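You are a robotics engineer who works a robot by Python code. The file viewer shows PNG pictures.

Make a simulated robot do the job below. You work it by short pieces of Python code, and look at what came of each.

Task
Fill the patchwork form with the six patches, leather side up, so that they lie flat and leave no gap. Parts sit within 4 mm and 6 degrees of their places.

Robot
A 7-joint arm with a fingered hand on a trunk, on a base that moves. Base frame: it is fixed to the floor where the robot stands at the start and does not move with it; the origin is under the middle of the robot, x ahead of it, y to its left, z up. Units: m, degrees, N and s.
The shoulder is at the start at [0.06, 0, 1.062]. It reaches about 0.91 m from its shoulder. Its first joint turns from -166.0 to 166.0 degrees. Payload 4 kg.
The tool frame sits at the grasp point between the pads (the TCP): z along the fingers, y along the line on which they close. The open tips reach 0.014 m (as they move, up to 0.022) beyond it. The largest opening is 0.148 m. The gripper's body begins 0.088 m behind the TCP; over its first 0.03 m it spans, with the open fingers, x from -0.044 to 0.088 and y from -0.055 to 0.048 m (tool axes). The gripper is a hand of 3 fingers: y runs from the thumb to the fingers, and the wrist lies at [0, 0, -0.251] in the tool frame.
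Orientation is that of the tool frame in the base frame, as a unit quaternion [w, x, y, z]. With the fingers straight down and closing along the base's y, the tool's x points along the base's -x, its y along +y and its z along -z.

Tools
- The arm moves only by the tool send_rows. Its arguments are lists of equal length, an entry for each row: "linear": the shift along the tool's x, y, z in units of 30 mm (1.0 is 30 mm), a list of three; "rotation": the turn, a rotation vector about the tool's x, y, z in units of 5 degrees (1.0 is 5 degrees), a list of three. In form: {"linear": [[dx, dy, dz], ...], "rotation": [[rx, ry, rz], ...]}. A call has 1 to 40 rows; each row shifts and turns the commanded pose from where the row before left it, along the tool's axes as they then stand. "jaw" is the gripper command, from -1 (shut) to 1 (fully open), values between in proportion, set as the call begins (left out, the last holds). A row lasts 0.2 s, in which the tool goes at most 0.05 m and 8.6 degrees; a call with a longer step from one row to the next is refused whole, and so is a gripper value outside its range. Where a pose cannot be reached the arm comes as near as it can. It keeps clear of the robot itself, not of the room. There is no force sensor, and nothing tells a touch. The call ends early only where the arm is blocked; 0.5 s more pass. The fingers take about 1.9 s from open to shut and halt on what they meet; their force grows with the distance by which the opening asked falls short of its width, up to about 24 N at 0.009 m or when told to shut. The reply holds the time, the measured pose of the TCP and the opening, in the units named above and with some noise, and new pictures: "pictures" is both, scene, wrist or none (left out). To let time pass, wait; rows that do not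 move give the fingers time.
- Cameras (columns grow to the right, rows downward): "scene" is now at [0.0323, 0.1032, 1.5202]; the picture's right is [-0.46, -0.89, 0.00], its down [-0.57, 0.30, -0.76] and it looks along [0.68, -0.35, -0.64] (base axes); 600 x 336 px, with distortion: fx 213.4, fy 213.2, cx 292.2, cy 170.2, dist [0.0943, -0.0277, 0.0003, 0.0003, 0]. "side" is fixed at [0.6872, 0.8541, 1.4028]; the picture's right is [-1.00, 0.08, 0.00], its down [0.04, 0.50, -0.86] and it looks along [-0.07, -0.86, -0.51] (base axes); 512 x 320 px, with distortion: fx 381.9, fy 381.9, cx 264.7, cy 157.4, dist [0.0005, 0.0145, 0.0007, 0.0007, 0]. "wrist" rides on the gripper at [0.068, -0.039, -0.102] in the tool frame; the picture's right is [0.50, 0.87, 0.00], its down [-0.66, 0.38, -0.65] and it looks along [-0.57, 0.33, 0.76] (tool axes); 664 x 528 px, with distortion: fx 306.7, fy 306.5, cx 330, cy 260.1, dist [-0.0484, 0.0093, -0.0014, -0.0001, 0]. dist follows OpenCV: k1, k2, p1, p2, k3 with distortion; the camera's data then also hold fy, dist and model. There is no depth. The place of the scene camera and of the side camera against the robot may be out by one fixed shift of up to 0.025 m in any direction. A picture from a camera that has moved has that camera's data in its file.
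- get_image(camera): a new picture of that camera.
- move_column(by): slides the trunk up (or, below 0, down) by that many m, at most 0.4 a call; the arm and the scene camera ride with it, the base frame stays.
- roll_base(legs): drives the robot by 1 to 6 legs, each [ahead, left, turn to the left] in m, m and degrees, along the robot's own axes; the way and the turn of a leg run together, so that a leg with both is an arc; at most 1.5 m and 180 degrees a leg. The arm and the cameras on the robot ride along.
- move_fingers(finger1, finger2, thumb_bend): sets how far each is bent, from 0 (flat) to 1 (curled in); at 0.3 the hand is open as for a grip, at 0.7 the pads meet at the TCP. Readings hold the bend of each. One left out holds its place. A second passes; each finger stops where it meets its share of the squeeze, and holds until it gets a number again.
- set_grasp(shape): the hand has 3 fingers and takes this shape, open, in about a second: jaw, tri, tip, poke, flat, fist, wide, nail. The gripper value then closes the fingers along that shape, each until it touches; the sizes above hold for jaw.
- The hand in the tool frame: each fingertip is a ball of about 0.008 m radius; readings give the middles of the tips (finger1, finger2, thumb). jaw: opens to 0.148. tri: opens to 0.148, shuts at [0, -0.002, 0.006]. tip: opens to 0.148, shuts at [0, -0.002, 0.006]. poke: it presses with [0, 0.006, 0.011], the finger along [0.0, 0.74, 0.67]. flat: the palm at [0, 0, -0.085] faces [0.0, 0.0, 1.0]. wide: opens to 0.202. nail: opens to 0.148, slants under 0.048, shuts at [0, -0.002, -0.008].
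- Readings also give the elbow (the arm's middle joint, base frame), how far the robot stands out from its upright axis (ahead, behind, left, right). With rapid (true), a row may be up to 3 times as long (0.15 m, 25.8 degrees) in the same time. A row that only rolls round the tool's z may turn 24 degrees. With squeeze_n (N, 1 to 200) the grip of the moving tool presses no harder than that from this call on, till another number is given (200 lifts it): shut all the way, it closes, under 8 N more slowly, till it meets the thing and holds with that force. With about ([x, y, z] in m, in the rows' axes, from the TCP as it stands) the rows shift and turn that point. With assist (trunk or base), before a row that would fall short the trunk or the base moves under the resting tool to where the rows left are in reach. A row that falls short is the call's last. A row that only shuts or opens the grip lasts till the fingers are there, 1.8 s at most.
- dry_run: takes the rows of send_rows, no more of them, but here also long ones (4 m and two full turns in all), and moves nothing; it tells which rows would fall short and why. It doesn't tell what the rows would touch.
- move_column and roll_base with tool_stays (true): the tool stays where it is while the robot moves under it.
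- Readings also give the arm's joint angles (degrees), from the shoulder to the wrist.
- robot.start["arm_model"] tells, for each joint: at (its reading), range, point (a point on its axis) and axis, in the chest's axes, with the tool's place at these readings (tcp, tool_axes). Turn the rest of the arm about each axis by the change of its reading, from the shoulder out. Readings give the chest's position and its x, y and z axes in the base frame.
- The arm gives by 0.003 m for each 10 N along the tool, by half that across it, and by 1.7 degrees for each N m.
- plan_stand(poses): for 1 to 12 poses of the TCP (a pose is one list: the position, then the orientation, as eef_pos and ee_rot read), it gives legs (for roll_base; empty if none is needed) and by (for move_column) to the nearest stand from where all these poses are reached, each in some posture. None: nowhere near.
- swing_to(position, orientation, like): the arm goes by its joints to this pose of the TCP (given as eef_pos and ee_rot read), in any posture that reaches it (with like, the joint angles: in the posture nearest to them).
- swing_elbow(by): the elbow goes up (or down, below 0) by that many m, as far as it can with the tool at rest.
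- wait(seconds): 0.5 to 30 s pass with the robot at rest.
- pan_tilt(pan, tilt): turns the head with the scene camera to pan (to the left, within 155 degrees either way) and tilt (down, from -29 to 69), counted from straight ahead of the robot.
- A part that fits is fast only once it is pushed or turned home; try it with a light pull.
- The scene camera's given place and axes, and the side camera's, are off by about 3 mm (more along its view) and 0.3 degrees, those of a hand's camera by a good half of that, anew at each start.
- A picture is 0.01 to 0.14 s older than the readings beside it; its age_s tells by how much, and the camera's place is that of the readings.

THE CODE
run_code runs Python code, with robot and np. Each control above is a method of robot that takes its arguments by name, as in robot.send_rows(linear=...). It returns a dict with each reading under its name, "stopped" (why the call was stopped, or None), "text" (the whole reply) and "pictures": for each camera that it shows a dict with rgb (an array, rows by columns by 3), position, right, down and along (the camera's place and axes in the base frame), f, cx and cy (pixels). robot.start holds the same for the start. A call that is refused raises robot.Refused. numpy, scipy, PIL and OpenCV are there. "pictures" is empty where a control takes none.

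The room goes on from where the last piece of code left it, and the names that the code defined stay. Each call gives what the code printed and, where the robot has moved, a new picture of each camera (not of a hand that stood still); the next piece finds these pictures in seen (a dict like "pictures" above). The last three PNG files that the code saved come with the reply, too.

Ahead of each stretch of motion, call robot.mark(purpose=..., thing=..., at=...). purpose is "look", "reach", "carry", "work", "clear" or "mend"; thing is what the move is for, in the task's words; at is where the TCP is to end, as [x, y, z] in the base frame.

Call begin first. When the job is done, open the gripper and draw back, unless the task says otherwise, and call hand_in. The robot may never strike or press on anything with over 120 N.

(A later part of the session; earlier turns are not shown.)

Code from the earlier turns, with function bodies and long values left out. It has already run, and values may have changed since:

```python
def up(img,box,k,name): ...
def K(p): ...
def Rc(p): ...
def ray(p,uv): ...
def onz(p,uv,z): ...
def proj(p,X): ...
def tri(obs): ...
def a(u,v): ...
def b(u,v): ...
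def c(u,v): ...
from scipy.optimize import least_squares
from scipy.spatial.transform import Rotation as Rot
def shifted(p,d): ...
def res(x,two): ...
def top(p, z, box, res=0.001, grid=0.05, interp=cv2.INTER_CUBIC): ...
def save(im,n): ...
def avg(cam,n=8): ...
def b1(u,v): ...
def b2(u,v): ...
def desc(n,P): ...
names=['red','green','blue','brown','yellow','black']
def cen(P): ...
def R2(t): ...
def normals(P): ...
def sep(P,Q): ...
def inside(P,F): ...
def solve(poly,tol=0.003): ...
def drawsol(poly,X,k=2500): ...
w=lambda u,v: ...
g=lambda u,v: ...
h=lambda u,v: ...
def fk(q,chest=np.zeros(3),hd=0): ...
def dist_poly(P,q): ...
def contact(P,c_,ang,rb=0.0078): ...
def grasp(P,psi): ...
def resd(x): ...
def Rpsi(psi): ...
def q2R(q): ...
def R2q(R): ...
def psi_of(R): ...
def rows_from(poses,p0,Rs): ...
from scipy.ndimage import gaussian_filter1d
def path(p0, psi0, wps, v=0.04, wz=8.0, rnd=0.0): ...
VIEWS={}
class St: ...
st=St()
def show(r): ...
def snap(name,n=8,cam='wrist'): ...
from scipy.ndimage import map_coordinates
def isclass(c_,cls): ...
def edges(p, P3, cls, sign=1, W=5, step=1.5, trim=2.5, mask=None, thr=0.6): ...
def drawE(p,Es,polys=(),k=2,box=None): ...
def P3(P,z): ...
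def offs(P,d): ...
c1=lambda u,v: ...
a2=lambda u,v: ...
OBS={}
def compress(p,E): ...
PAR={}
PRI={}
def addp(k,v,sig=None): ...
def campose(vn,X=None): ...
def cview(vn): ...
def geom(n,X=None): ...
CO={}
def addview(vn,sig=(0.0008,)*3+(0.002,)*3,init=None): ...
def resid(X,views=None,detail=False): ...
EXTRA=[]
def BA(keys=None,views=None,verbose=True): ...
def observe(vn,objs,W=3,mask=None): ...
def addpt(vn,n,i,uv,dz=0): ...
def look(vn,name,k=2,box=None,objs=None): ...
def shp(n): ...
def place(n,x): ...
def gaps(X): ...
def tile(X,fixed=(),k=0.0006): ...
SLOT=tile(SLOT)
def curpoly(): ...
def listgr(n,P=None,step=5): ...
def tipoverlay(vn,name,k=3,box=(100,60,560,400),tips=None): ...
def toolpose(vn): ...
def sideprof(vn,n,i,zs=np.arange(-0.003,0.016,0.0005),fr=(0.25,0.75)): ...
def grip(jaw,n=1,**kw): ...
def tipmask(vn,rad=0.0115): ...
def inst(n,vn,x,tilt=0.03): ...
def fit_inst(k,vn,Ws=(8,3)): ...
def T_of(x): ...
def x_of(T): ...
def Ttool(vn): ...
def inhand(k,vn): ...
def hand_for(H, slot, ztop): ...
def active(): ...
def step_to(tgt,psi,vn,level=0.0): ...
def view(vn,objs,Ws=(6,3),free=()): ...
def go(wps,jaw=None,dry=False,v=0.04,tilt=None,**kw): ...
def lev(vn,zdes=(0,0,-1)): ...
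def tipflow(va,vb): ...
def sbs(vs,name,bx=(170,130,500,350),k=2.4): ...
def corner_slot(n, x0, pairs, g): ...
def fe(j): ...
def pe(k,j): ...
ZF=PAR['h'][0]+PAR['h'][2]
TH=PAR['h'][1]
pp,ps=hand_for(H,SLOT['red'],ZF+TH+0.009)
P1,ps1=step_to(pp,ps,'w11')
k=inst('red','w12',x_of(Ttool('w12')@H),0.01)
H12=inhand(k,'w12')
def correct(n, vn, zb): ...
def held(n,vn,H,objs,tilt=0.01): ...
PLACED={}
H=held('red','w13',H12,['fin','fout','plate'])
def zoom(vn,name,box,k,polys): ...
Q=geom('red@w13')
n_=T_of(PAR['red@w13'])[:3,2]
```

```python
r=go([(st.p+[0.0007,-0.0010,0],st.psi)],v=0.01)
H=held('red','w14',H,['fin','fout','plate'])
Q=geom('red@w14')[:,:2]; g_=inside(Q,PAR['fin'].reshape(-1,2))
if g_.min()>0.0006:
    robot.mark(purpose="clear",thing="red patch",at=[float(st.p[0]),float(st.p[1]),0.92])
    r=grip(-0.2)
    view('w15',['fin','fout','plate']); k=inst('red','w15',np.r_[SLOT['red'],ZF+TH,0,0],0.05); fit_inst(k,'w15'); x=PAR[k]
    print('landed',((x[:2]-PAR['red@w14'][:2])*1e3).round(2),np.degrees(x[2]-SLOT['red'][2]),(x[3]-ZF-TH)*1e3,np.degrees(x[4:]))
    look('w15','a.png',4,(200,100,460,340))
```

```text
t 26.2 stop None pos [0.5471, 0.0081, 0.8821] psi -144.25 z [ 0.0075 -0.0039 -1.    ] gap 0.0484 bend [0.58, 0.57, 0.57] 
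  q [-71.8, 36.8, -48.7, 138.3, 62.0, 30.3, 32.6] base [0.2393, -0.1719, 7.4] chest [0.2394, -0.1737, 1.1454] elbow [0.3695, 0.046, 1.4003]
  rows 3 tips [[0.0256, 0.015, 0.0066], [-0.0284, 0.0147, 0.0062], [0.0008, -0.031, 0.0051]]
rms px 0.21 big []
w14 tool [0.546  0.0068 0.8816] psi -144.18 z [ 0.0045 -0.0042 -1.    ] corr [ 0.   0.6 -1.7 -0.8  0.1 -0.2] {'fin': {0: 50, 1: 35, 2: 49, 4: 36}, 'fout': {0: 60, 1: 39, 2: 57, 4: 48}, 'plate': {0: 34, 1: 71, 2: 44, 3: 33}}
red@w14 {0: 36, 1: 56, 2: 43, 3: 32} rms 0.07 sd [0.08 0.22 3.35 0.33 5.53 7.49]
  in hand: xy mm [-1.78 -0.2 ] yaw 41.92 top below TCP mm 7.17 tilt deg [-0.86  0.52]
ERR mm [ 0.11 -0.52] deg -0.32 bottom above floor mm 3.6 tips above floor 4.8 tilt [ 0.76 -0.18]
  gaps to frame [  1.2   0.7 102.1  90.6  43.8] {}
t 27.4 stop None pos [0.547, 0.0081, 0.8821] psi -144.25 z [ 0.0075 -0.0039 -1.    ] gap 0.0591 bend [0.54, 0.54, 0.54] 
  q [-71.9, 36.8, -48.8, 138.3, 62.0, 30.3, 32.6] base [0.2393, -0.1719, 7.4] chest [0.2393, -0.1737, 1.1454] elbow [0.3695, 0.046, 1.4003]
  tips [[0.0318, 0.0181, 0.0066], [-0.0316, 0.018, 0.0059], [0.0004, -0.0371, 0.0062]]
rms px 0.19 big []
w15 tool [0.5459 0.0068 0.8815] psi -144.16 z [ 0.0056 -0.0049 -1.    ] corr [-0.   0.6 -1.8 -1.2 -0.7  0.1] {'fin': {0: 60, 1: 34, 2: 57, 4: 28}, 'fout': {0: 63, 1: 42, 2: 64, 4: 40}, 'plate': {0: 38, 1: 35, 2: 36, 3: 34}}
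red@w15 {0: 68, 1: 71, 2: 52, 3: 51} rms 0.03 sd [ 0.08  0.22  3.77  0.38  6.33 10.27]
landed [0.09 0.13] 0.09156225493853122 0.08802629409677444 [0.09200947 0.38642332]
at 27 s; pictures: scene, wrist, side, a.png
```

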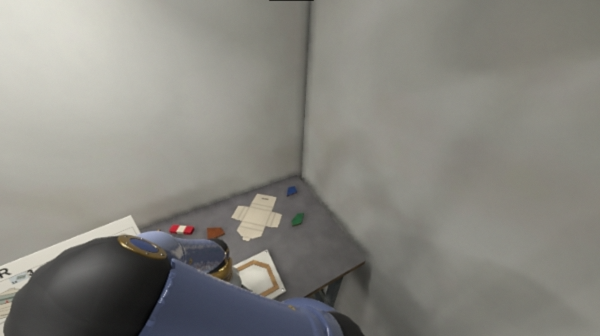

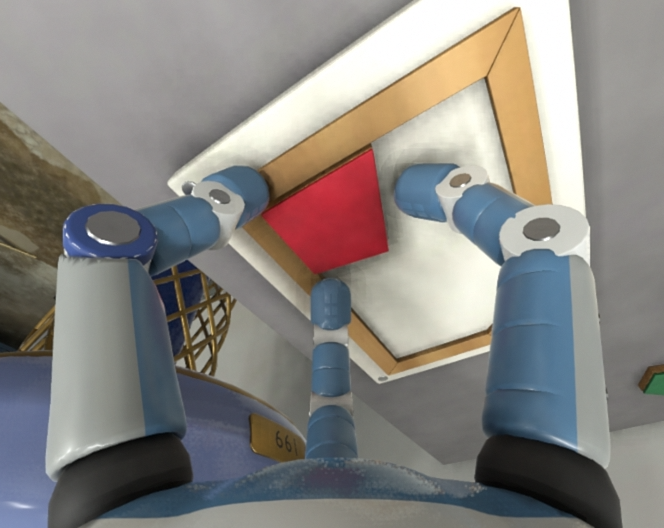

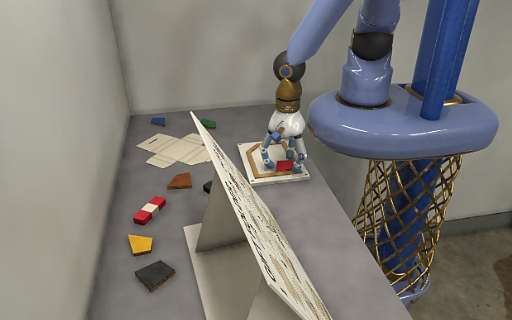

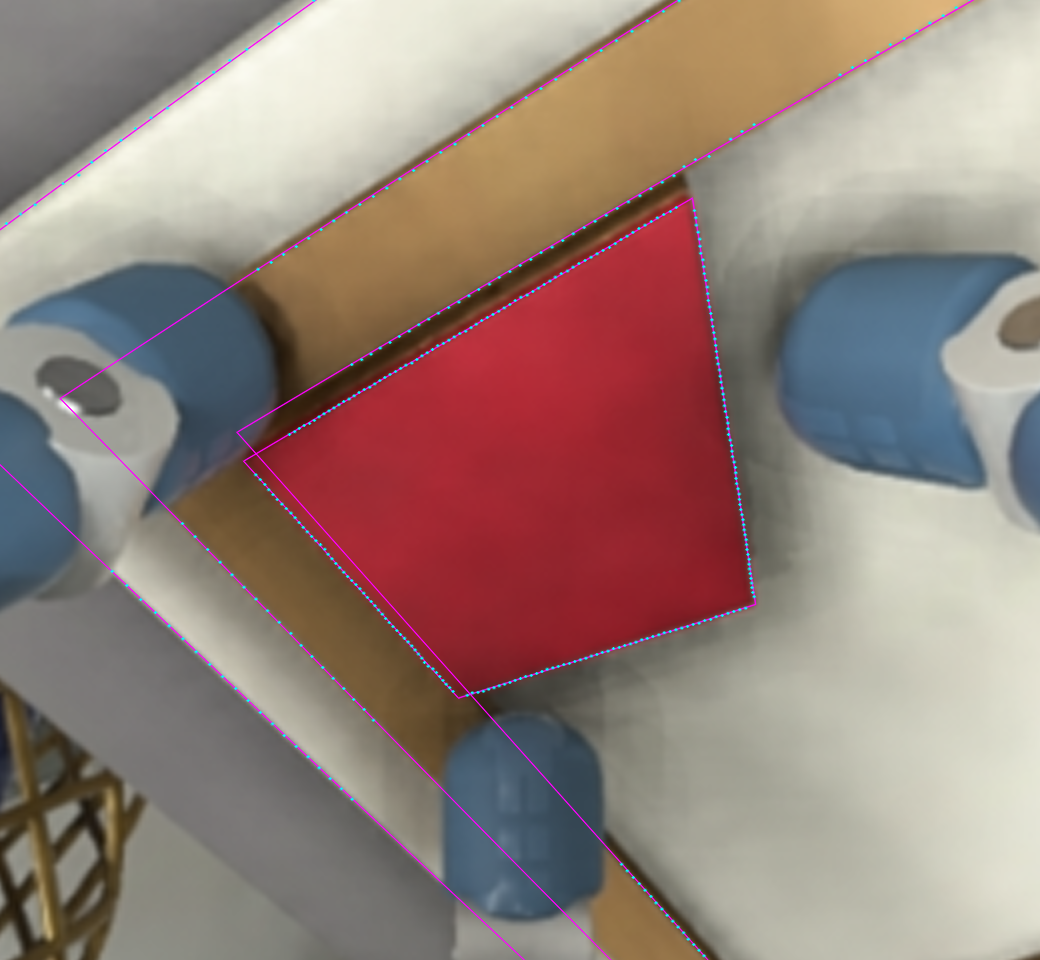

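```python
def placed(n,vn,objs_views=()):
    k=n+'@p'; addp(k,PAR[n+'@'+vn][:3],[0.02,0.02,0.2]); OBS[vn,k]=OBS.pop((vn,n+'@'+vn)); CO[vn,k]=CO.pop((vn,n+'@'+vn)); PLACED[n]=k
    BA([k,'v_'+vn],[vn]); Q=geom(k)[:,:2]
    print('placed',n,PAR[k],'gaps to frame',(inside(Q,PAR['fin'].reshape(-1,2))*1e3).round(1),{m:round(sep(Q,geom(m)[:,:2])*1e3,1) for m in PLACED.values() if m!=k})
placed('red','w15')
contact.__defaults__=(0.0068,)
listgr('green',step=3)
psi=-122
c_,cs,_=grasp(PAR['green'].reshape(-1,2),psi); print(c_,cs)
robot.mark(purpose="reach",thing="green patch",at=[float(c_[0]),float(c_[1]),0.866])
P1=np.r_[c_,0.888]
r=go([(st.p+[0,0,0.02],st.psi,0.015),(st.p+[0.03,-0.04,0.04],st.psi+3,0.03),(P1+[-0.02,0.025,0.025],psi-3),(P1,psi,0.025)],tilt=[0,0,0])
view('w16',['green'],(8,3))
look('w16','a.png',3,(200,60,460,340))
```

```text
rms px 0.17 big []
placed red [ 0.54735514  0.00809438 -1.77635142] gaps to frame [  1.2   0.8 102.3  90.5  44. ] {}
   0 [-6.2  1.5] r 27.6 mis [30, 4, -36] corner [18, 21, 26] edge [0, 3, 1]
   3 [-5.4 -0. ] r 27.7 mis [27, 1, -39] corner [18, 21, 27] edge [0, 3, 1]
   6 [-4.6 -1.6] r 27.9 mis [24, -2, -42] corner [15, 21, 24] edge [0, 3, 1]
   9 [-3.8 -3.1] r 28.2 mis [21, -5, -45] corner [12, 22, 21] edge [0, 3, 1]
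   12 [-3.  -4.7] r 28.6 mis [18, -8, -48] corner [9, 22, 18] edge [0, 3, 1]
   15 [-2.1 -6.4] r 29.1 mis [15, -11, -51] corner [6, 22, 15] edge [0, 3, 1]
   18 [-1.2 -8.1] r 29.6 mis [12, -14, -54] corner [3, 23, 12] edge [0, 3, 1]
   42 [ 11.  -13.4] r 27.4 mis [42, -38, 38] corner [14, 22, 5] edge [1, 3, 2]
   45 [ 10.1 -11.1] r 27.9 mis [39, -41, 35] corner [13, 20, 8] edge [1, 3, 2]
   48 [ 9.2 -8.8] r 28.4 mis [36, -44, 32] corner [12, 16, 11] edge [1, 3, 2]
   51 [ 8.2 -6.4] r 29.1 mis [33, -47, 29] corner [10, 12, 14] edge [1, 3, 2]
   54 [ 7.2 -3.8] r 29.9 mis [30, -50, 26] corner [9, 8, 11] edge [1, 3, 2]
   57 [ 6.2 -1.1] r 30.8 mis [27, -53, 23] corner [8, 3, 7] edge [1, 3, 2]
   72 [0.8 6.3] r 31.0 mis [12, -23, 52] corner [6, 7, 3] edge [1, 4, 3]
   75 [-1.4  7.8] r 30.6 mis [9, -26, 49] corner [5, 11, 7] edge [1, 4, 3]
   78 [-3.5  9.2] r 30.3 mis [6, -29, 46] corner [4, 9, 11] edge [1, 4, 3]
   81 [-5.6 10.6] r 30.1 mis [3, -32, 43] corner [4, 6, 14] edge [1, 4, 3]
   84 [-7.7 12. ] r 29.9 mis [0, -35, 40] corner [3, 2, 18] edge [1, 4, 3]
   105 [-10.2   9.1] r 28.0 mis [-21, 45, 19] corner [12, 4, 20] edge [1, 0, 3]
   108 [-9.4  7.6] r 27.8 mis [-24, 42, 16] corner [15, 7, 20] edge [1, 0, 3]
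   111 [-8.6  6.1] r 27.6 mis [-27, 39, 13] corner [18, 10, 20] edge [1, 0, 3]
   114 [-7.8  4.5] r 27.5 mis [-30, 36, 10] corner [21, 12, 20] edge [1, 0, 3]
   117 [-7.  3.] r 27.5 mis [-33, 33, 7] corner [23, 15, 21] edge [1, 0, 3]
[ 0.75237295 -0.28916756] [(0.02750523285540131, np.float64(6.396419240904181), np.float64(0.020706395244718585), 3), (0.027505232855401237, np.float64(-33.961158416750486), np.float64(0.02436597171339386), 1), (0.02750523285540111, np.float64(31.57946540935256), np.float64(0.015997921874666213), 0)]
t 30.6 stop None pos [0.7512, -0.2898, 0.8891] psi -121.85 z [-0.0082  0.0023 -1.    ] gap 0.0597 bend [0.54, 0.54, 0.54] 
  q [-10.2, 50.9, -44.8, 102.4, 47.3, 48.0, -18.8] base [0.2393, -0.1719, 7.4] chest [0.2393, -0.1738, 1.1463] elbow [0.5702, -0.1068, 1.3414]
  rows 14 tips [[0.033, 0.0178, 0.0057], [-0.0316, 0.018, 0.0059], [0.0004, -0.0371, 0.0062]]
rms px 0.19 big []
w16 tool [ 0.7503 -0.2912  0.8898] psi -121.99 z [-0.0086  0.0017 -1.    ] corr [-0.4 -0.6 -0.7 -0.3 -0.1 -0.4] {'green': {0: 51, 1: 29, 3: 51, 4: 36}}
at 31 s; pictures: scene, wrist, side, a.png
```

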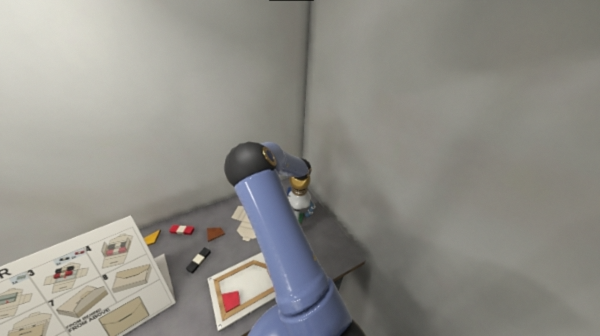

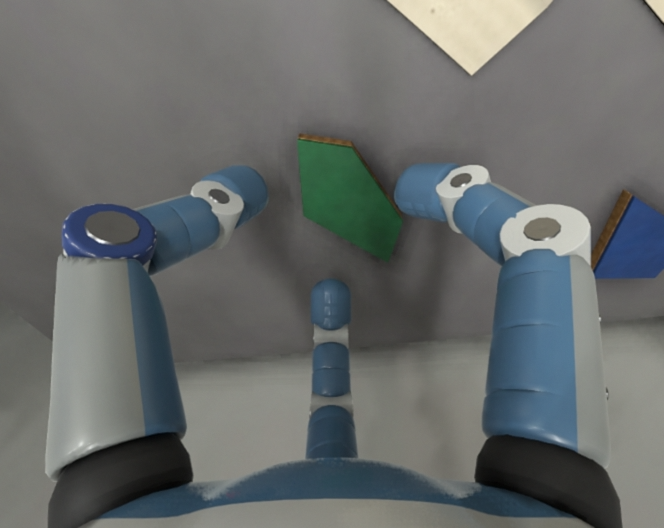

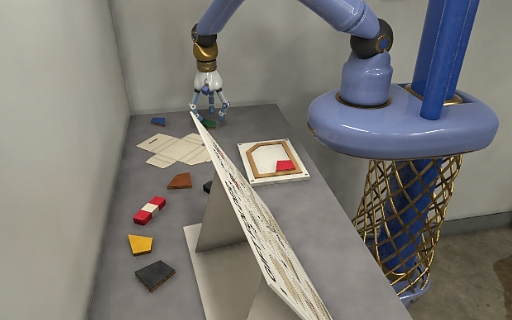

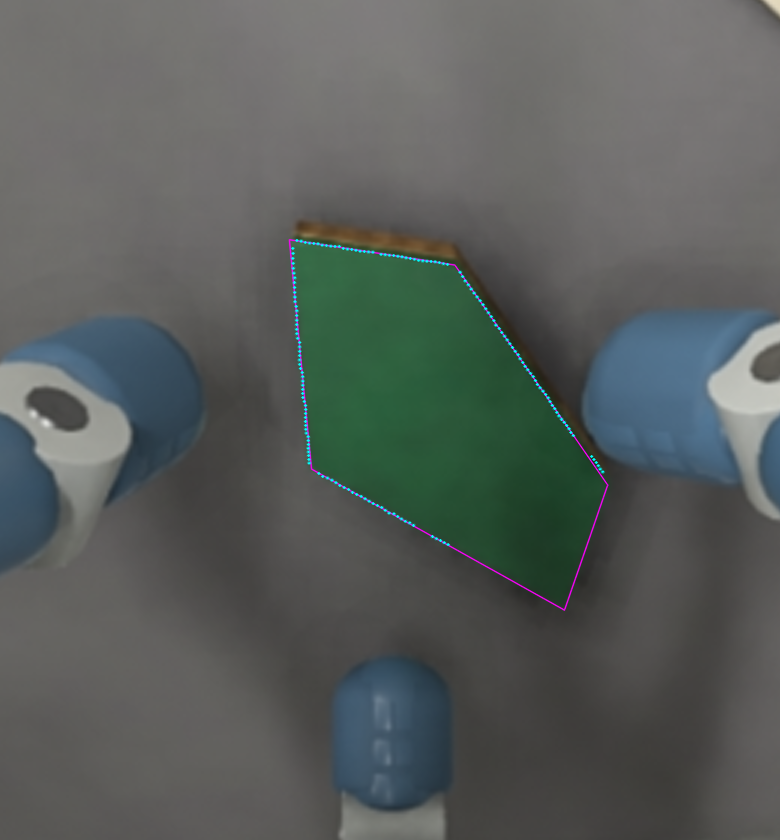

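```python
import inspect
def edges(p,P3,cls,sign=1,W=5,step=1.5,trim=3,mask=None,thr=0.5):
    img=p['f32']; H,Wd=img.shape[:2]; out={}
    n2=normals(P3[:,:2])*sign; ts=np.arange(-W-3,W+3.01,0.25)
    for i in range(len(P3)):
        A,B=P3[i],P3[(i+1)%len(P3)]
        if min((A-p['position'])@p['along'],(B-p['position'])@p['along'])<0.02: continue
        ua,ub=proj(p,[A,B]); L=np.linalg.norm(ub-ua)
        if L<2*trim+3 or L>2000: continue
        pts=[]
        for f in np.linspace(trim/L,1-trim/L,min(80,max(3,int(L/step)))):
            X=A+(B-A)*f; u0,u1,u2=proj(p,[X,X+(B-A)*1e-3,X+np.r_[n2[i],0]*1e-4])
            if not(3<u0[0]<Wd-4 and 3<u0[1]<H-4): continue
            if mask is not None and mask[int(u0[1]),int(u0[0])]: continue
            tg=(u1-u0)/np.linalg.norm(u1-u0); nn=np.array([tg[1],-tg[0]]); nn*=np.sign(nn@(u2-u0))
            pr=0
            for sft in(-1,0,1):
                q=u0+sft*tg+ts[:,None]*nn
                pr=pr+np.stack([map_coordinates(img[...,k],[q[:,1],q[:,0]],order=1,mode='nearest') for k in range(3)],1)/3
            gr=np.linalg.norm(gaussian_filter1d(pr,2.0,axis=0,order=1),axis=1)*4
            for j in range(10,len(ts)-10):
                lv=max(50,np.linalg.norm(pr[j-8]))
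                if gr[j]>0.055*lv and gr[j]>=gr[j-1] and gr[j]>gr[j+1] and isclass(pr[j-8],cls) and np.linalg.norm(pr[j+4]-pr[j-6])>0.12*lv and np.linalg.norm(pr[j-10]-pr[j-7])<0.1*lv:
                    dj=0.5*(gr[j-1]-gr[j+1])/(gr[j-1]-2*gr[j]+gr[j+1]); pts.append(u0+(ts[j]+dj*0.25)*nn); break
        if len(pts)<5: continue
        pts=np.array(pts); d=ray(p,pts); n0=np.cross(A-p['position'],B-p['position']); n0/=np.linalg.norm(n0); best=None
        rng=np.random.default_rng(0)
        for _ in range(150):
            a_,b_=rng.choice(len(d),2,replace=False); nn=np.cross(d[a_],d[b_]); nn/=np.linalg.norm(nn)+1e-12
            if abs(nn@n0)<np.cos(np.radians(8)): continue
            inl=np.abs(d@nn)*p['f']<thr
            if best is None or inl.sum()>best.sum(): best=inl
        if best is not None and best.sum()>=7: out[i]=pts[best]
    return out
m=tipmask('w16'); observe('w16',['green','blue'],3,m); print({n:{i:len(v) for i,v in OBS['w16',n].items()} for n in('green','blue')})
SD=BA(active()); desc('green',PAR['green'].reshape(-1,2)); desc('blue',PAR['blue'].reshape(-1,2)); print({k:(PAR[k]*1e3).round(1).tolist() for k in ('mount','h','fw')})
ZF=PAR['h'][0]+PAR['h'][2]; TH=PAR['h'][1]; FH=PAR['h'][3]; ZB=PAR['h'][0]; ZT=ZB+TH
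TIP=toolpose('w9')[0][2]-ZF; print('TIP',TIP)
psi=-122.5
c_,cs,_=grasp(PAR['green'].reshape(-1,2),psi)
tgt=np.r_[c_,ZB+TIP-0.0002]
r=go([step_to(tgt,psi,'w16')],v=0.014,tilt=lev('w16'))
view('w17',['green','blue'],(4,3)); print('err',((toolpose('w17')[0]-tgt)*1e3).round(2),tipflow('w16','w17'))
```

```text
{'green': {0: 51, 1: 64, 2: 29, 3: 48, 4: 37}, 'blue': {0: 53, 1: 36, 2: 7, 3: 20}}
rms px 0.28 big [(('s0', 'fout', 4), np.float64(-1.2)), (('w1', 'plate', 0), np.float64(-1.2)), (('w1', 'plate', 2), np.float64(-3.5)), (('w1', 'plate', 2), np.float64(-2.4)), (('w7', 'plate', 1), np.float64(-1.3)), (('w7', 'plate', 1), np.float64(-1.1))]
green area 2065 c [ 0.7596 -0.2898]
   v [ 0.7362 -0.2586] ang 80.2 edge 38.1 dir -90.9
   v [ 0.7356 -0.2967] ang 124.9 edge 55.8 dir -35.8
   v [ 0.7808 -0.3294] ang 64.5 edge 28.5 dir 79.7
   v [ 0.7859 -0.3014] ang 135.0 edge 46.6 dir 124.6
   v [ 0.7594 -0.263 ] ang 135.4 edge 23.6 dir 169.2
blue area 1953 c [ 0.926  -0.3248]
   v [ 0.8995 -0.2898] ang 54.7 edge 56.9 dir -82.2
   v [ 0.9072 -0.3462] ang 99.4 edge 40.8 dir -1.7
   v [ 0.948  -0.3474] ang 91.1 edge 31.5 dir 87.2
   v [ 0.9495 -0.3159] ang 114.7 edge 56.4 dir 152.5
{'mount': [-0.7, -0.7, 1.3, -3.1, 0.1, -0.4], 'h': [850.7, 9.1, 11.3, 4.4], 'fw': [13.3]}
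TIP 0.015145420389607422
t 31.7 stop None pos [0.7531, -0.2865, 0.8645] psi -122.36 z [ 0.0037 -0.0025 -1.    ] gap 0.0597 bend [0.54, 0.54, 0.54] 
  q [-9.7, 53.5, -43.2, 102.5, 50.7, 45.1, -20.3] base [0.2393, -0.1719, 7.4] chest [0.2393, -0.1738, 1.1462] elbow [0.5786, -0.1065, 1.3265]
  rows 4 tips [[0.033, 0.0178, 0.0057], [-0.0316, 0.018, 0.0059], [0.0004, -0.0371, 0.0062]]
rms px 0.13 big []
w17 tool [ 0.7526 -0.2886  0.8655] psi -122.42 z [ 0.0035 -0.0038 -1.    ] corr [-0.3 -1.2 -0.6  0.5  0.8  0.9] {'green': {0: 50, 1: 70, 2: 29, 3: 63, 4: 42}, 'blue': {0: 60, 1: 33}}
err [ 0.26  0.27 -0.14] [[0.03999999910593033, -0.3499999940395355], [-0.019999999552965164, 0.2199999988079071], [-0.07000000029802322, -0.029999999329447746]]
at 32 s; pictures: scene, wrist, side
```

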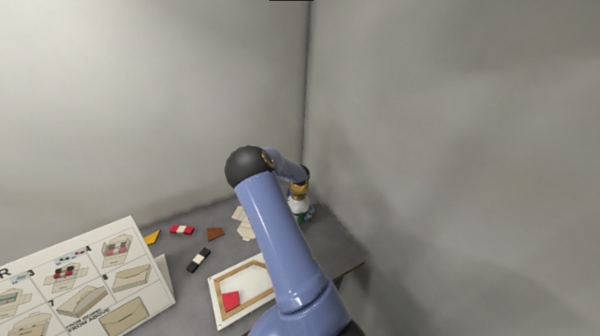

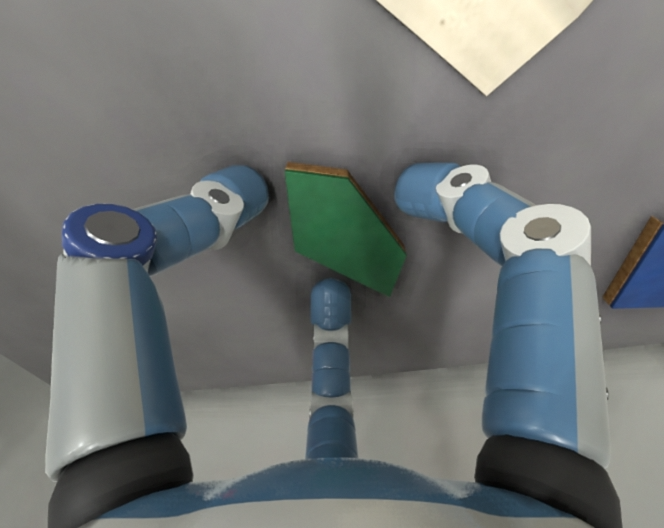

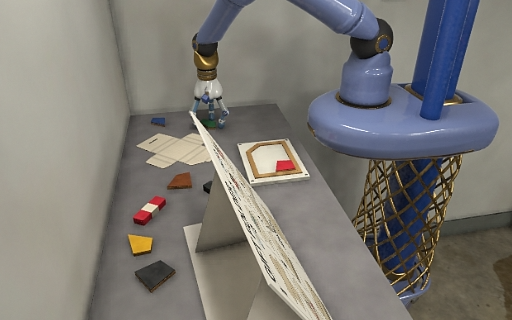

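```python
def grab(n,vn,objs,sq=4,inst_from=None):
    r=grip(-1,squeeze_n=sq); snap(vn); addview(vn,(0.0015,)*3+(0.002,)*3)
    return r
r=grab('green','w18',['blue'])
def copypose(vn,vsrc):
    # the hand did not move: carry over the corrected camera pose
    o,R=campose(vsrc); PAR['v_'+vn][:]=0; o2,R2_=campose(vn); PAR['v_'+vn]=np.r_[o-o2,Rot.from_matrix(R@R2_.T).as_rotvec()]
copypose('w18','w17')
k=inst('green','w18',np.r_[cen(PAR['green'].reshape(-1,2)),0,ZT,0,0],0.005); fit_inst(k,'w18'); print(((PAR[k]-PRI[k][0])*1e3).round(1)); H=inhand(k,'w18'); CO['w18',k]=[]
SLOT['green']=corner_slot('green',SLOT['green'],[(2,fe(2)),(3,fe(3)),(4,fe(4))],0.001)
robot.mark(purpose="carry",thing="green patch",at=[float(SLOT['green'][0]),float(SLOT['green'][1]),0.881])
r=go([(st.p+[0,0,0.010],st.psi,0.008),(st.p+[-0.008,0.01,0.028],st.psi-3,0.02)])
snap('w19'); addview('w19'); k=inst('green','w19',x_of(Ttool('w19')@H),0.01); fit_inst(k,'w19'); H19=inhand(k,'w19'); CO['w19',k]=[]
sbs(['w18','w19'],'a.png',(240,130,440,320),4)
```

```text
t 33.2 stop None pos [0.7531, -0.2862, 0.8645] psi -122.36 z [ 0.0037 -0.0025 -1.    ] gap 0.0393 bend [0.6, 0.6, 0.59] 
  q [-9.7, 53.5, -43.1, 102.6, 50.7, 45.1, -20.3] base [0.2393, -0.1719, 7.4] chest [0.2394, -0.1738, 1.1462] elbow [0.5786, -0.1065, 1.3265]
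  tips [[0.0246, 0.014, 0.006], [-0.0242, 0.0128, 0.0064], [-0.0006, -0.027, 0.0058]]
green@w18 {0: 27, 1: 41, 2: 30, 3: 38, 4: 42} rms 0.11 sd [0.06 0.17 2.68 0.26 4.37 4.04]
[ 0.3  0.7 -4.2 -0.1 -2.  -1. ]
  in hand: xy mm [-1.74  7.07] yaw 122.18 top below TCP mm 5.89 tilt deg [-0.18  0.01]
  slot green [ 0.6043 -0.0848] -72.1 gap err [ 0.02  0.03 -0.08  0.01  0.11 -0.06]
t 34.5 stop None pos [0.7447, -0.2754, 0.8925] psi -125.49 z [ 9.0e-04 -1.8e-03 -1.0e+00] gap 0.04 bend [0.6, 0.6, 0.59] 
  q [-13.0, 49.8, -46.0, 105.0, 48.6, 47.1, -15.4] base [0.2393, -0.1719, 7.4] chest [0.2394, -0.1737, 1.1462] elbow [0.5644, -0.0986, 1.346]
  rows 5 tips [[0.0246, 0.014, 0.006], [-0.0242, 0.0128, 0.0064], [0.0001, -0.0272, 0.0047]]
green@w19 {0: 25, 1: 44, 2: 30, 3: 38, 4: 34} rms 0.25 sd [0.06 0.21 3.19 0.33 6.81 6.35]
  in hand: xy mm [-1.83  6.88] yaw 122.36 top below TCP mm 5.95 tilt deg [-0.59 -0.61]
at 35 s; pictures: scene, wrist, side, a.png
```

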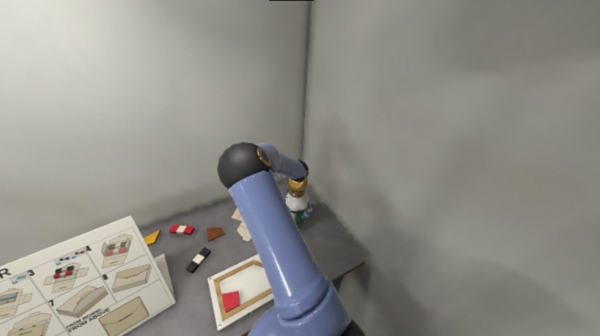

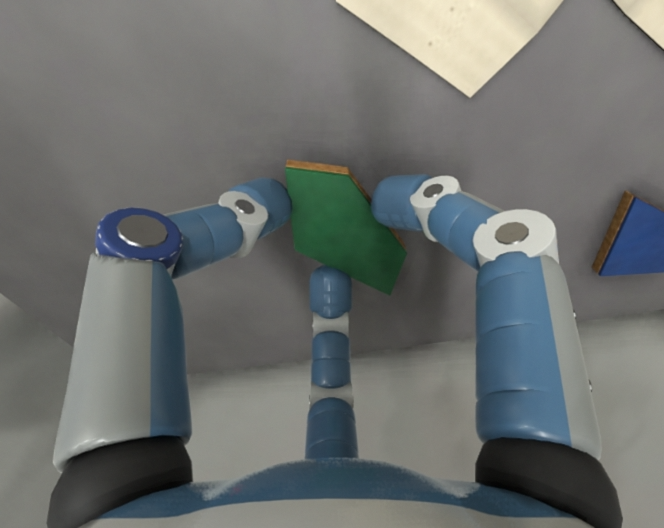

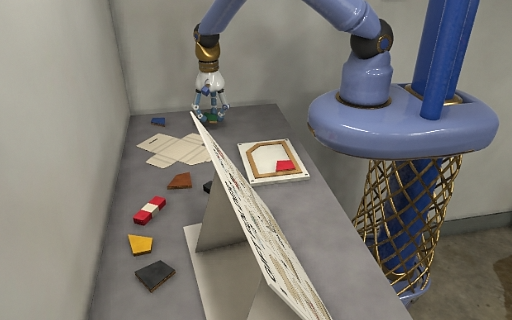

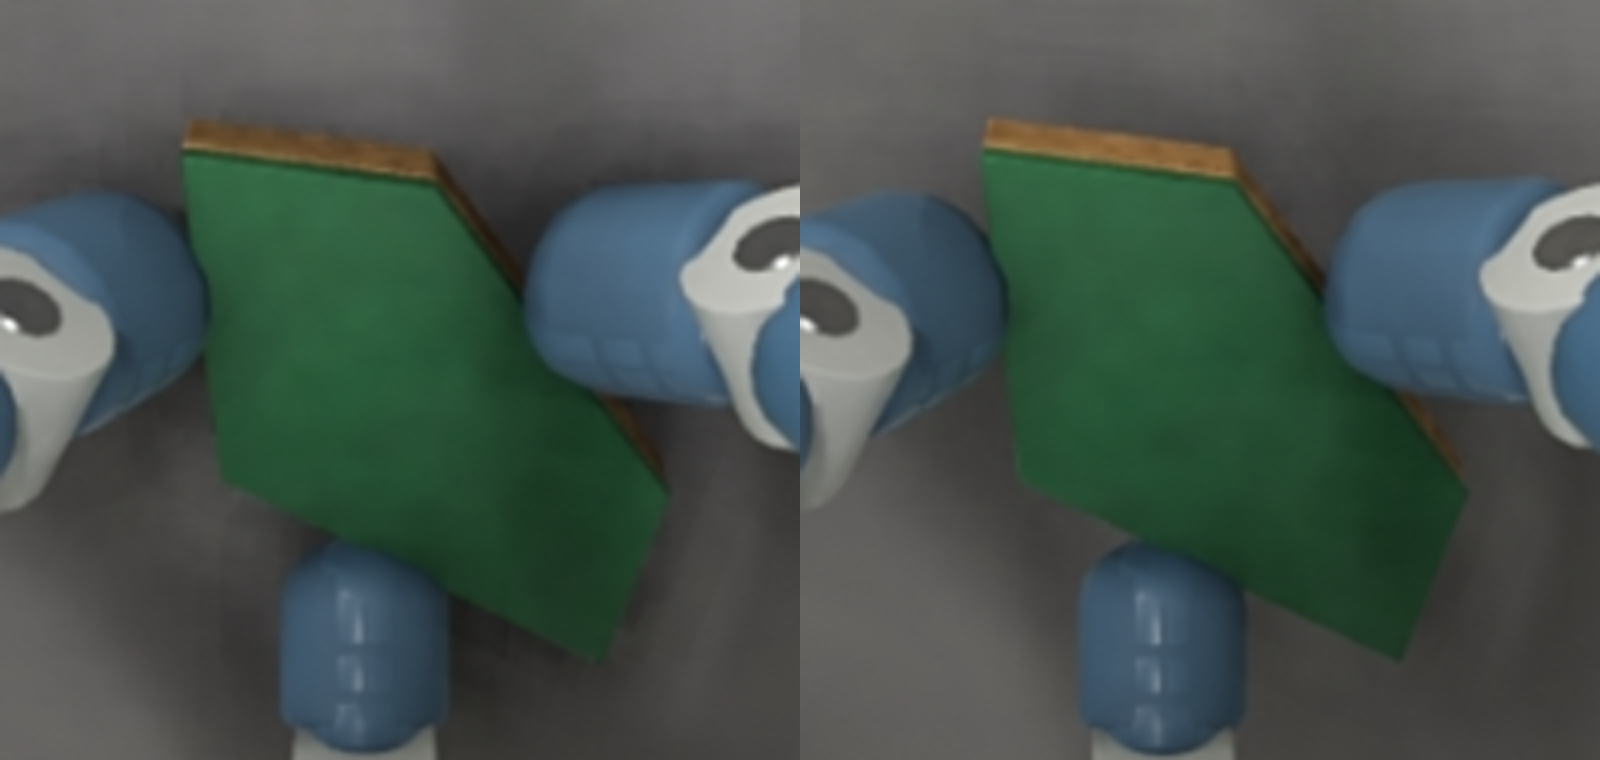

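```python
hand_for.near=-195
pp,ps=hand_for(H,SLOT['green'],ZF+TH+0.010); print(pp,ps)
wps=[((st.p+pp)/2+[0,0,0.02],(st.psi+ps)/2),(pp+[0.01,-0.012,0.014],ps+4),(pp+[0.001,0,-0.001],ps,0.02)]
rr=go(wps,dry=True,tilt=[-0.002,-0.003,0])
if 'every row is in reach' in rr['text']:
    r=go(wps,tilt=[-0.002,-0.003,0],v=0.035)
    H20=held('green','w20',H,['fin','fout','plate','red@p']); look('w20','a.png',2)
```

```text
[ 0.60430979 -0.07752688  0.88697392] -194.29974487462442
12 every row is in reach
fingertips at the last pose, as now bent (base frame): [[0.625, -0.097, 0.882], [0.578, -0.084, 0.882], [0.611, -0.051, 0.883]]
t 37.2 stop None pos [0.6051, -0.0765, 0.8898] psi 165.86 z [-0.0022 -0.0017 -1.    ] gap 0.0408 bend [0.6, 0.6, 0.59] 
  q [-60.3, 43.6, -59.1, 135.3, 66.4, 40.3, 61.1] base [0.2393, -0.1719, 7.4] chest [0.24, -0.1748, 1.1449] elbow [0.4219, 0.0505, 1.3768]
  rows 12 tips [[0.0234, 0.0128, 0.0053], [-0.0225, 0.0135, 0.0051], [0.0001, -0.0272, 0.0047]]
rms px 0.29 big [(('w20', 'plate', 1), np.float64(1.0))]
w20 tool [ 0.6026 -0.0784  0.8886] psi 165.78 z [-0.0044  0.0013 -1.    ] corr [-1.2 -0.7 -1.  -0.3  1.7 -2.5] {'fin': {0: 37, 1: 38, 2: 13, 4: 72}, 'fout': {0: 55, 1: 38, 2: 43, 3: 25, 4: 78}, 'plate': {0: 29, 1: 50, 2: 47, 3: 37}, 'red@p': {0: 7, 1: 10}}
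green@w20 {0: 24, 1: 45, 2: 30, 3: 28, 4: 42} rms 0.22 sd [0.2  0.08 3.27 0.33 5.62 7.22]
  in hand: xy mm [-2.1   6.83] yaw 122.81 top below TCP mm 5.61 tilt deg [-0.32 -0.45]
ERR mm [-1.29 -0.73] deg 0.7 bottom above floor mm 11.9 tips above floor 11.6 tilt [0.49 0.61]
  gaps to frame [93.3 34.5  0.1  1.2  2.5] {'red@p': np.float64(54.1)}
at 37 s; pictures: scene, wrist, side, a.png
```

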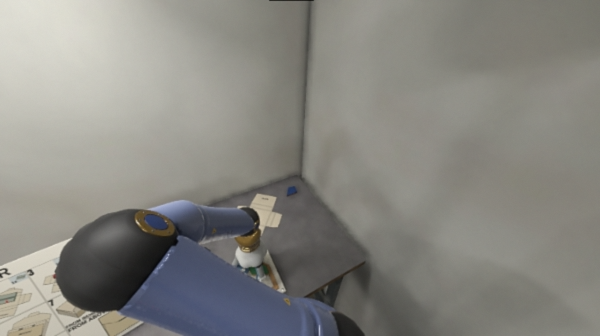

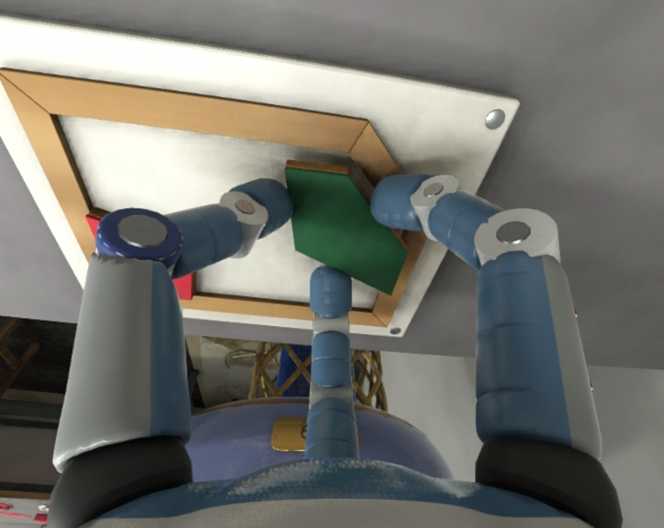

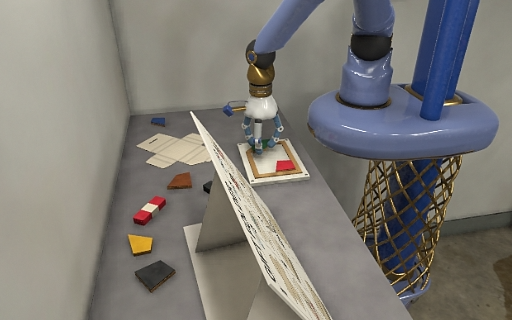

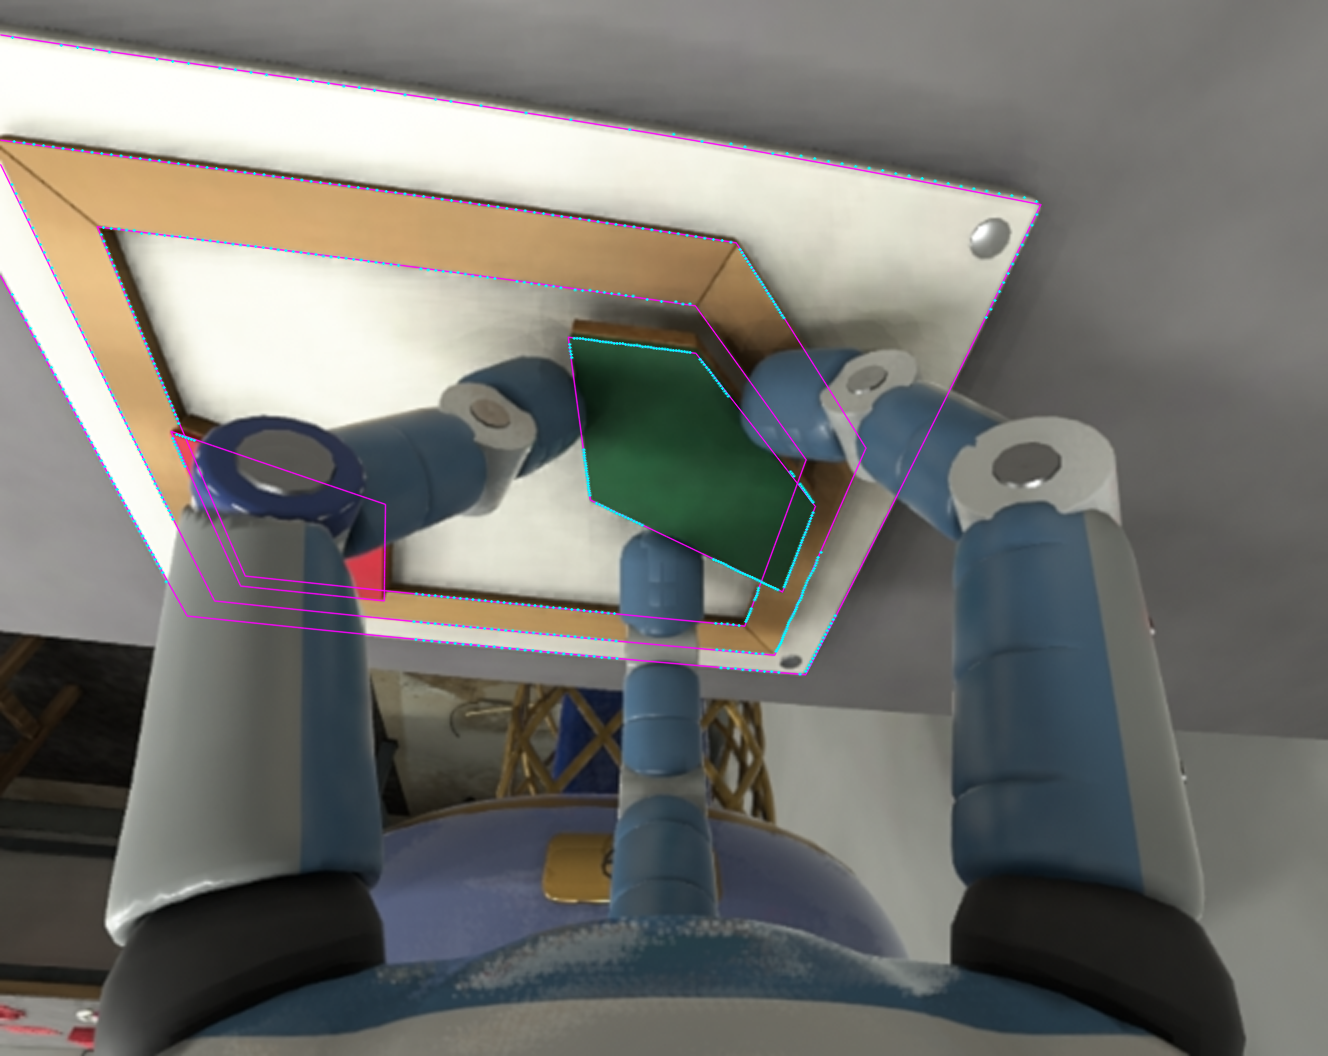

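```python
CO['w18','green@w18']=compress(VIEWS['w18'],OBS['w18','green@w18']); PRI['green@w18'][1][:]=[0.02,0.02,0.2,0.0004,0.002,0.002]
o_,R_=campose('w17'); EXTRA[:]=[lambda X:np.r_[(campose('w18',X)[0]-campose('w17',X)[0])/0.0001,(campose('w18',X)[1]-campose('w17',X)[1]).ravel()/0.0005]]
SD=BA(active()); EXTRA.clear(); desc('green',PAR['green'].reshape(-1,2)); desc('fin',PAR['fin'].reshape(-1,2)); print({k:(PAR[k]*1e3).round(1).tolist() for k in ('mount','h','fw')})
def upd():
    global ZF,TH,FH,ZB,ZT,TIP
    ZF=PAR['h'][0]+PAR['h'][2]; TH=PAR['h'][1]; FH=PAR['h'][3]; ZB=PAR['h'][0]; ZT=ZB+TH; TIP=toolpose('w9')[0][2]-ZF
upd(); H=inhand('green@w18','w18'); CO['w18','green@w18']=[]
def held(n,vn,H,objs,tilt=0.007,zs=0.0003,new=True):
    if new: view(vn,objs)
    k=inst(n,vn,x_of(Ttool(vn)@H),tilt); PRI[k][1][3]=zs; fit_inst(k,vn,(6,3)); H2=inhand(k,vn); x=PAR[k]
    print('ERR mm',((x[:2]-SLOT[n][:2])*1e3).round(2),'deg',((np.degrees(x[2]-SLOT[n][2])+180)%360-180).round(2),'bottom above floor mm %.1f'%((x[3]-TH-ZF)*1e3),'tips above floor %.1f'%((toolpose(vn)[0][2]-TIP-ZF)*1e3),'tilt',np.degrees(x[4:]).round(2))
    Q=geom(k)[:,:2]; st.g=np.r_[inside(Q,PAR['fin'].reshape(-1,2)),[sep(Q,geom(m)[:,:2]) for m in PLACED.values()]]
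    print('  gaps to frame',(st.g[:5]*1e3).round(1),dict(zip(PLACED,(st.g[5:]*1e3).round(1).tolist())))
    CO[vn,k]=[]
    return H2
SLOT['green']=corner_slot('green',SLOT['green'],[(2,fe(2)),(3,fe(3)),(4,fe(4))],0.0011)
held('green','w20',H,[],new=False)
r=go([correct('green','w20',0.0055)],v=0.01)
H21=held('green','w21',H,['fin','fout','plate','red@p'])
```

```text
rms px 0.27 big [(('s0', 'fout', 4), np.float64(-1.2)), (('w1', 'plate', 0), np.float64(-1.2)), (('w1', 'plate', 2), np.float64(-3.5)), (('w1', 'plate', 2), np.float64(-2.4)), (('w7', 'plate', 1), np.float64(-1.5)), (('w7', 'plate', 1), np.float64(-1.4))]
green area 2062 c [ 0.7596 -0.2897]
   v [ 0.7364 -0.2585] ang 80.4 edge 38.1 dir -91.1
   v [ 0.7356 -0.2966] ang 124.7 edge 55.8 dir -35.8
   v [ 0.7809 -0.3293] ang 64.6 edge 28.3 dir 79.6
   v [ 0.786  -0.3014] ang 135.1 edge 46.8 dir 124.5
   v [ 0.7594 -0.2629] ang 135.2 edge 23.5 dir 169.3
fin area 14205 c [ 0.5829 -0.0494]
   v [0.6174 0.0397] ang 90.0 edge 98.0 dir -172.4
   v [0.5202 0.0267] ang 90.0 edge 150.7 dir -82.4
   v [ 0.5401 -0.1227] ang 90.0 edge 64.3 dir 7.6
   v [ 0.6038 -0.1142] ang 135.0 edge 47.7 dir 52.5
   v [ 0.6328 -0.0763] ang 135.0 edge 117.0 dir 97.6
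{'mount': [-0.7, -0.6, 1.5, -3.1, 0.6, -0.4], 'h': [850.6, 9.3, 11.5, 4.4], 'fw': [13.3]}
  in hand: xy mm [-1.67  7.18] yaw 122.25 top below TCP mm 5.89 tilt deg [-0.26  0.05]
  slot green [ 0.6043 -0.0847] -72.0 gap err [-0.03  0.01  0.01  0.02  0.03 -0.06]
green@w20 {0: 24, 1: 45, 2: 30, 3: 30, 4: 42} rms 0.26 sd [0.14 0.07 2.79 0.21 4.71 5.19]
  in hand: xy mm [-1.94  6.98] yaw 122.87 top below TCP mm 5.74 tilt deg [-0.24 -0.31]
ERR mm [-1.26 -0.81] deg 0.61 bottom above floor mm 11.8 tips above floor 11.6 tilt [0.39 0.45]
  gaps to frame [93.4 34.5  0.1  1.4  2.5] {'red': 54.2}
t 38.2 stop None pos [0.6049, -0.0761, 0.8813] psi 164.94 z [ 0. -0. -1.] gap 0.0408 bend [0.6, 0.6, 0.59] 
  q [-59.4, 44.6, -57.8, 134.9, 67.9, 39.9, 61.2] base [0.2393, -0.1719, 7.4] chest [0.2399, -0.1749, 1.1449] elbow [0.428, 0.0496, 1.3723]
  rows 3 tips [[0.0234, 0.0128, 0.0053], [-0.0225, 0.0135, 0.0051], [0.0001, -0.0272, 0.0047]]
rms px 0.17 big []
w21 tool [ 0.6039 -0.0771  0.8822] psi 164.77 z [-3.2e-03  6.0e-04 -1.0e+00] corr [-2.5  0.6 -0.5  1.8  2.4 -2.1] {'fin': {0: 37, 1: 38, 2: 19, 4: 72}, 'fout': {0: 51, 1: 39, 2: 44, 3: 19, 4: 76}, 'plate': {0: 30, 1: 53, 2: 45, 3: 38}, 'red@p': {0: 7, 1: 13}}
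green@w21 {0: 25, 1: 45, 2: 30, 3: 27, 4: 42} rms 0.25 sd [0.14 0.07 2.71 0.21 4.73 5.18]
  in hand: xy mm [-1.95  6.97] yaw 122.82 top below TCP mm 5.75 tilt deg [-0.27 -0.36]
ERR mm [-0.39  0.39] deg -0.44 bottom above floor mm 5.2 tips above floor 5.0 tilt [0.39 0.46]
  gaps to frame [92.8 35.   1.6  1.5  1.2] {'red': 53.0}
at 38 s; pictures: scene, wrist, side
```

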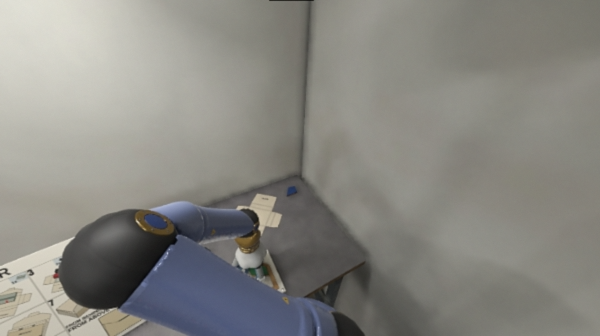

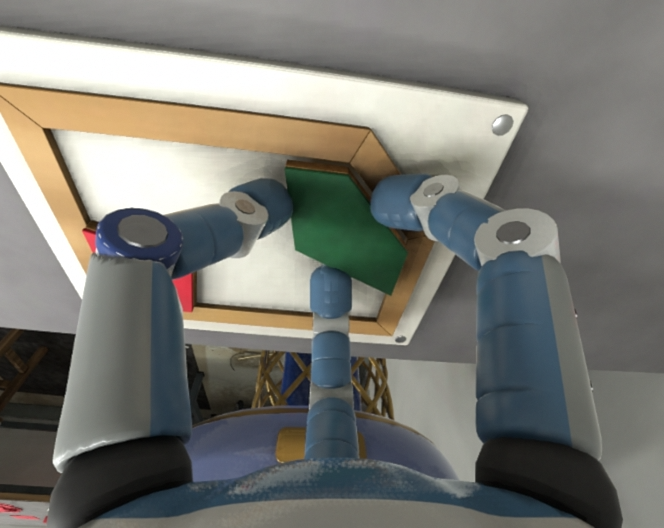

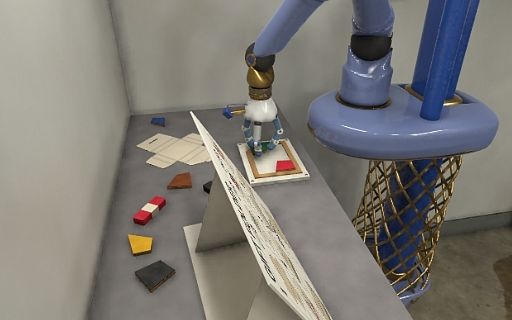

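```python
def release(n,vn,vprev,objs,jaw):
    robot.mark(purpose="clear",thing=n+" patch",at=[float(st.p[0]),float(st.p[1]),0.92])
    r=grip(jaw)
    view(vn,objs); x0=PAR[n+'@'+vprev]; k=inst(n,vn,np.r_[x0[:3],ZF+TH,0,0],0.05); fit_inst(k,vn); x=PAR[k]
    print('landed shift mm',((x[:2]-x0[:2])*1e3).round(2),'deg',np.degrees(x[2]-x0[2]).round(2),'top above flat mm %.2f'%((x[3]-ZF-TH)*1e3),'tilt',np.degrees(x[4:]).round(2))
    return abs(x[3]-ZF-TH)<0.0011 and np.abs(x[4:]).max()<0.04
ok=release('green','w22','w21',['fin','fout','plate','red@p'],-0.33)
look('w22','a.png',4,(200,100,460,340))
if ok:
    placed('green','w22')
    for n in PLACED: SLOT[n]=PAR[PLACED[n]].copy()
    PAR['black']=onz(cview('s0'),[b1(249,1035),b1(448,880),b1(325,799),b1(117,897)],ZT)[:,:2].ravel(); desc('black',PAR['black'].reshape(-1,2)); CO['s0','black']=[]
    SLOT=tile(SLOT,fixed=list(PLACED)); print({k:round(float(v)*1e3,1) for k,v in gaps(SLOT).items()}); save(drawsol(curpoly(),[SLOT[n] for n in names],5000),'b.png')
```

```text
t 39.5 stop None pos [0.6049, -0.076, 0.8815] psi 164.94 z [ 0. -0. -1.] gap 0.0498 bend [0.57, 0.57, 0.56] 
  q [-59.4, 44.5, -57.8, 134.9, 67.9, 39.9, 61.2] base [0.2393, -0.1719, 7.4] chest [0.2399, -0.1749, 1.1449] elbow [0.4249, 0.0498, 1.3722]
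  tips [[0.0272, 0.016, 0.0059], [-0.0281, 0.0163, 0.0062], [0.0, -0.0325, 0.0062]]
rms px 0.22 big []
w22 tool [ 0.6039 -0.077   0.8824] psi 164.81 z [-0.0032  0.0015 -1.    ] corr [-2.5  0.6 -0.5  2.2  2.6 -1.8] {'fin': {0: 34, 1: 43, 2: 26, 4: 72}, 'fout': {0: 43, 1: 43, 2: 45, 3: 24, 4: 77}, 'plate': {0: 27, 1: 52, 2: 34, 3: 41}, 'red@p': {3: 10}}
green@w22 {0: 48, 1: 69, 2: 29, 3: 45, 4: 41} rms 0.06 sd [ 0.25  0.09  3.97  0.43  6.54 10.73]
landed shift mm [-0.04 -0.81] deg 1.24 top above flat mm 0.07 tilt [-0.27 -0.27]
rms px 0.19 big []
placed green [ 0.6038299  -0.08516102 -1.24180213] gaps to frame [93.  35.4  0.2  0.9  1.7] {'red@p': np.float64(54.1)}
black area 2569 c [0.8275 0.3417]
   v [0.8293 0.3798] ang 83.5 edge 55.9 dir -132.5
   v [0.7915 0.3386] ang 88.7 edge 42.3 dir -41.1
   v [0.8234 0.3107] ang 106.6 edge 50.3 dir 32.3
   v [0.8659 0.3376] ang 81.3 edge 55.8 dir 131.0
{('red', 'f0'): 1.0, ('red', 'f1'): 0.9, ('red', 'brown'): 1.3, ('red', 'black'): 1.0, ('green', 'f2'): 0.2, ('green', 'f3'): 0.9, ('green', 'f4'): 1.7, ('green', 'blue'): 1.3, ('green', 'yellow'): 2.1, ('blue', 'f1'): 1.5, ('blue', 'f2'): 0.8, ('blue', 'brown'): 1.2, ('blue', 'yellow'): 1.1, ('brown', 'f1'): 1.1, ('brown', 'yellow'): 1.3, ('brown', 'black'): 1.5, ('yellow', 'f4'): 1.6, ('yellow', 'black'): 1.2, ('black', 'f0'): 0.8, ('black', 'f4'): 0.5}
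at 40 s; pictures: scene, wrist, side, a.png, b.png
```

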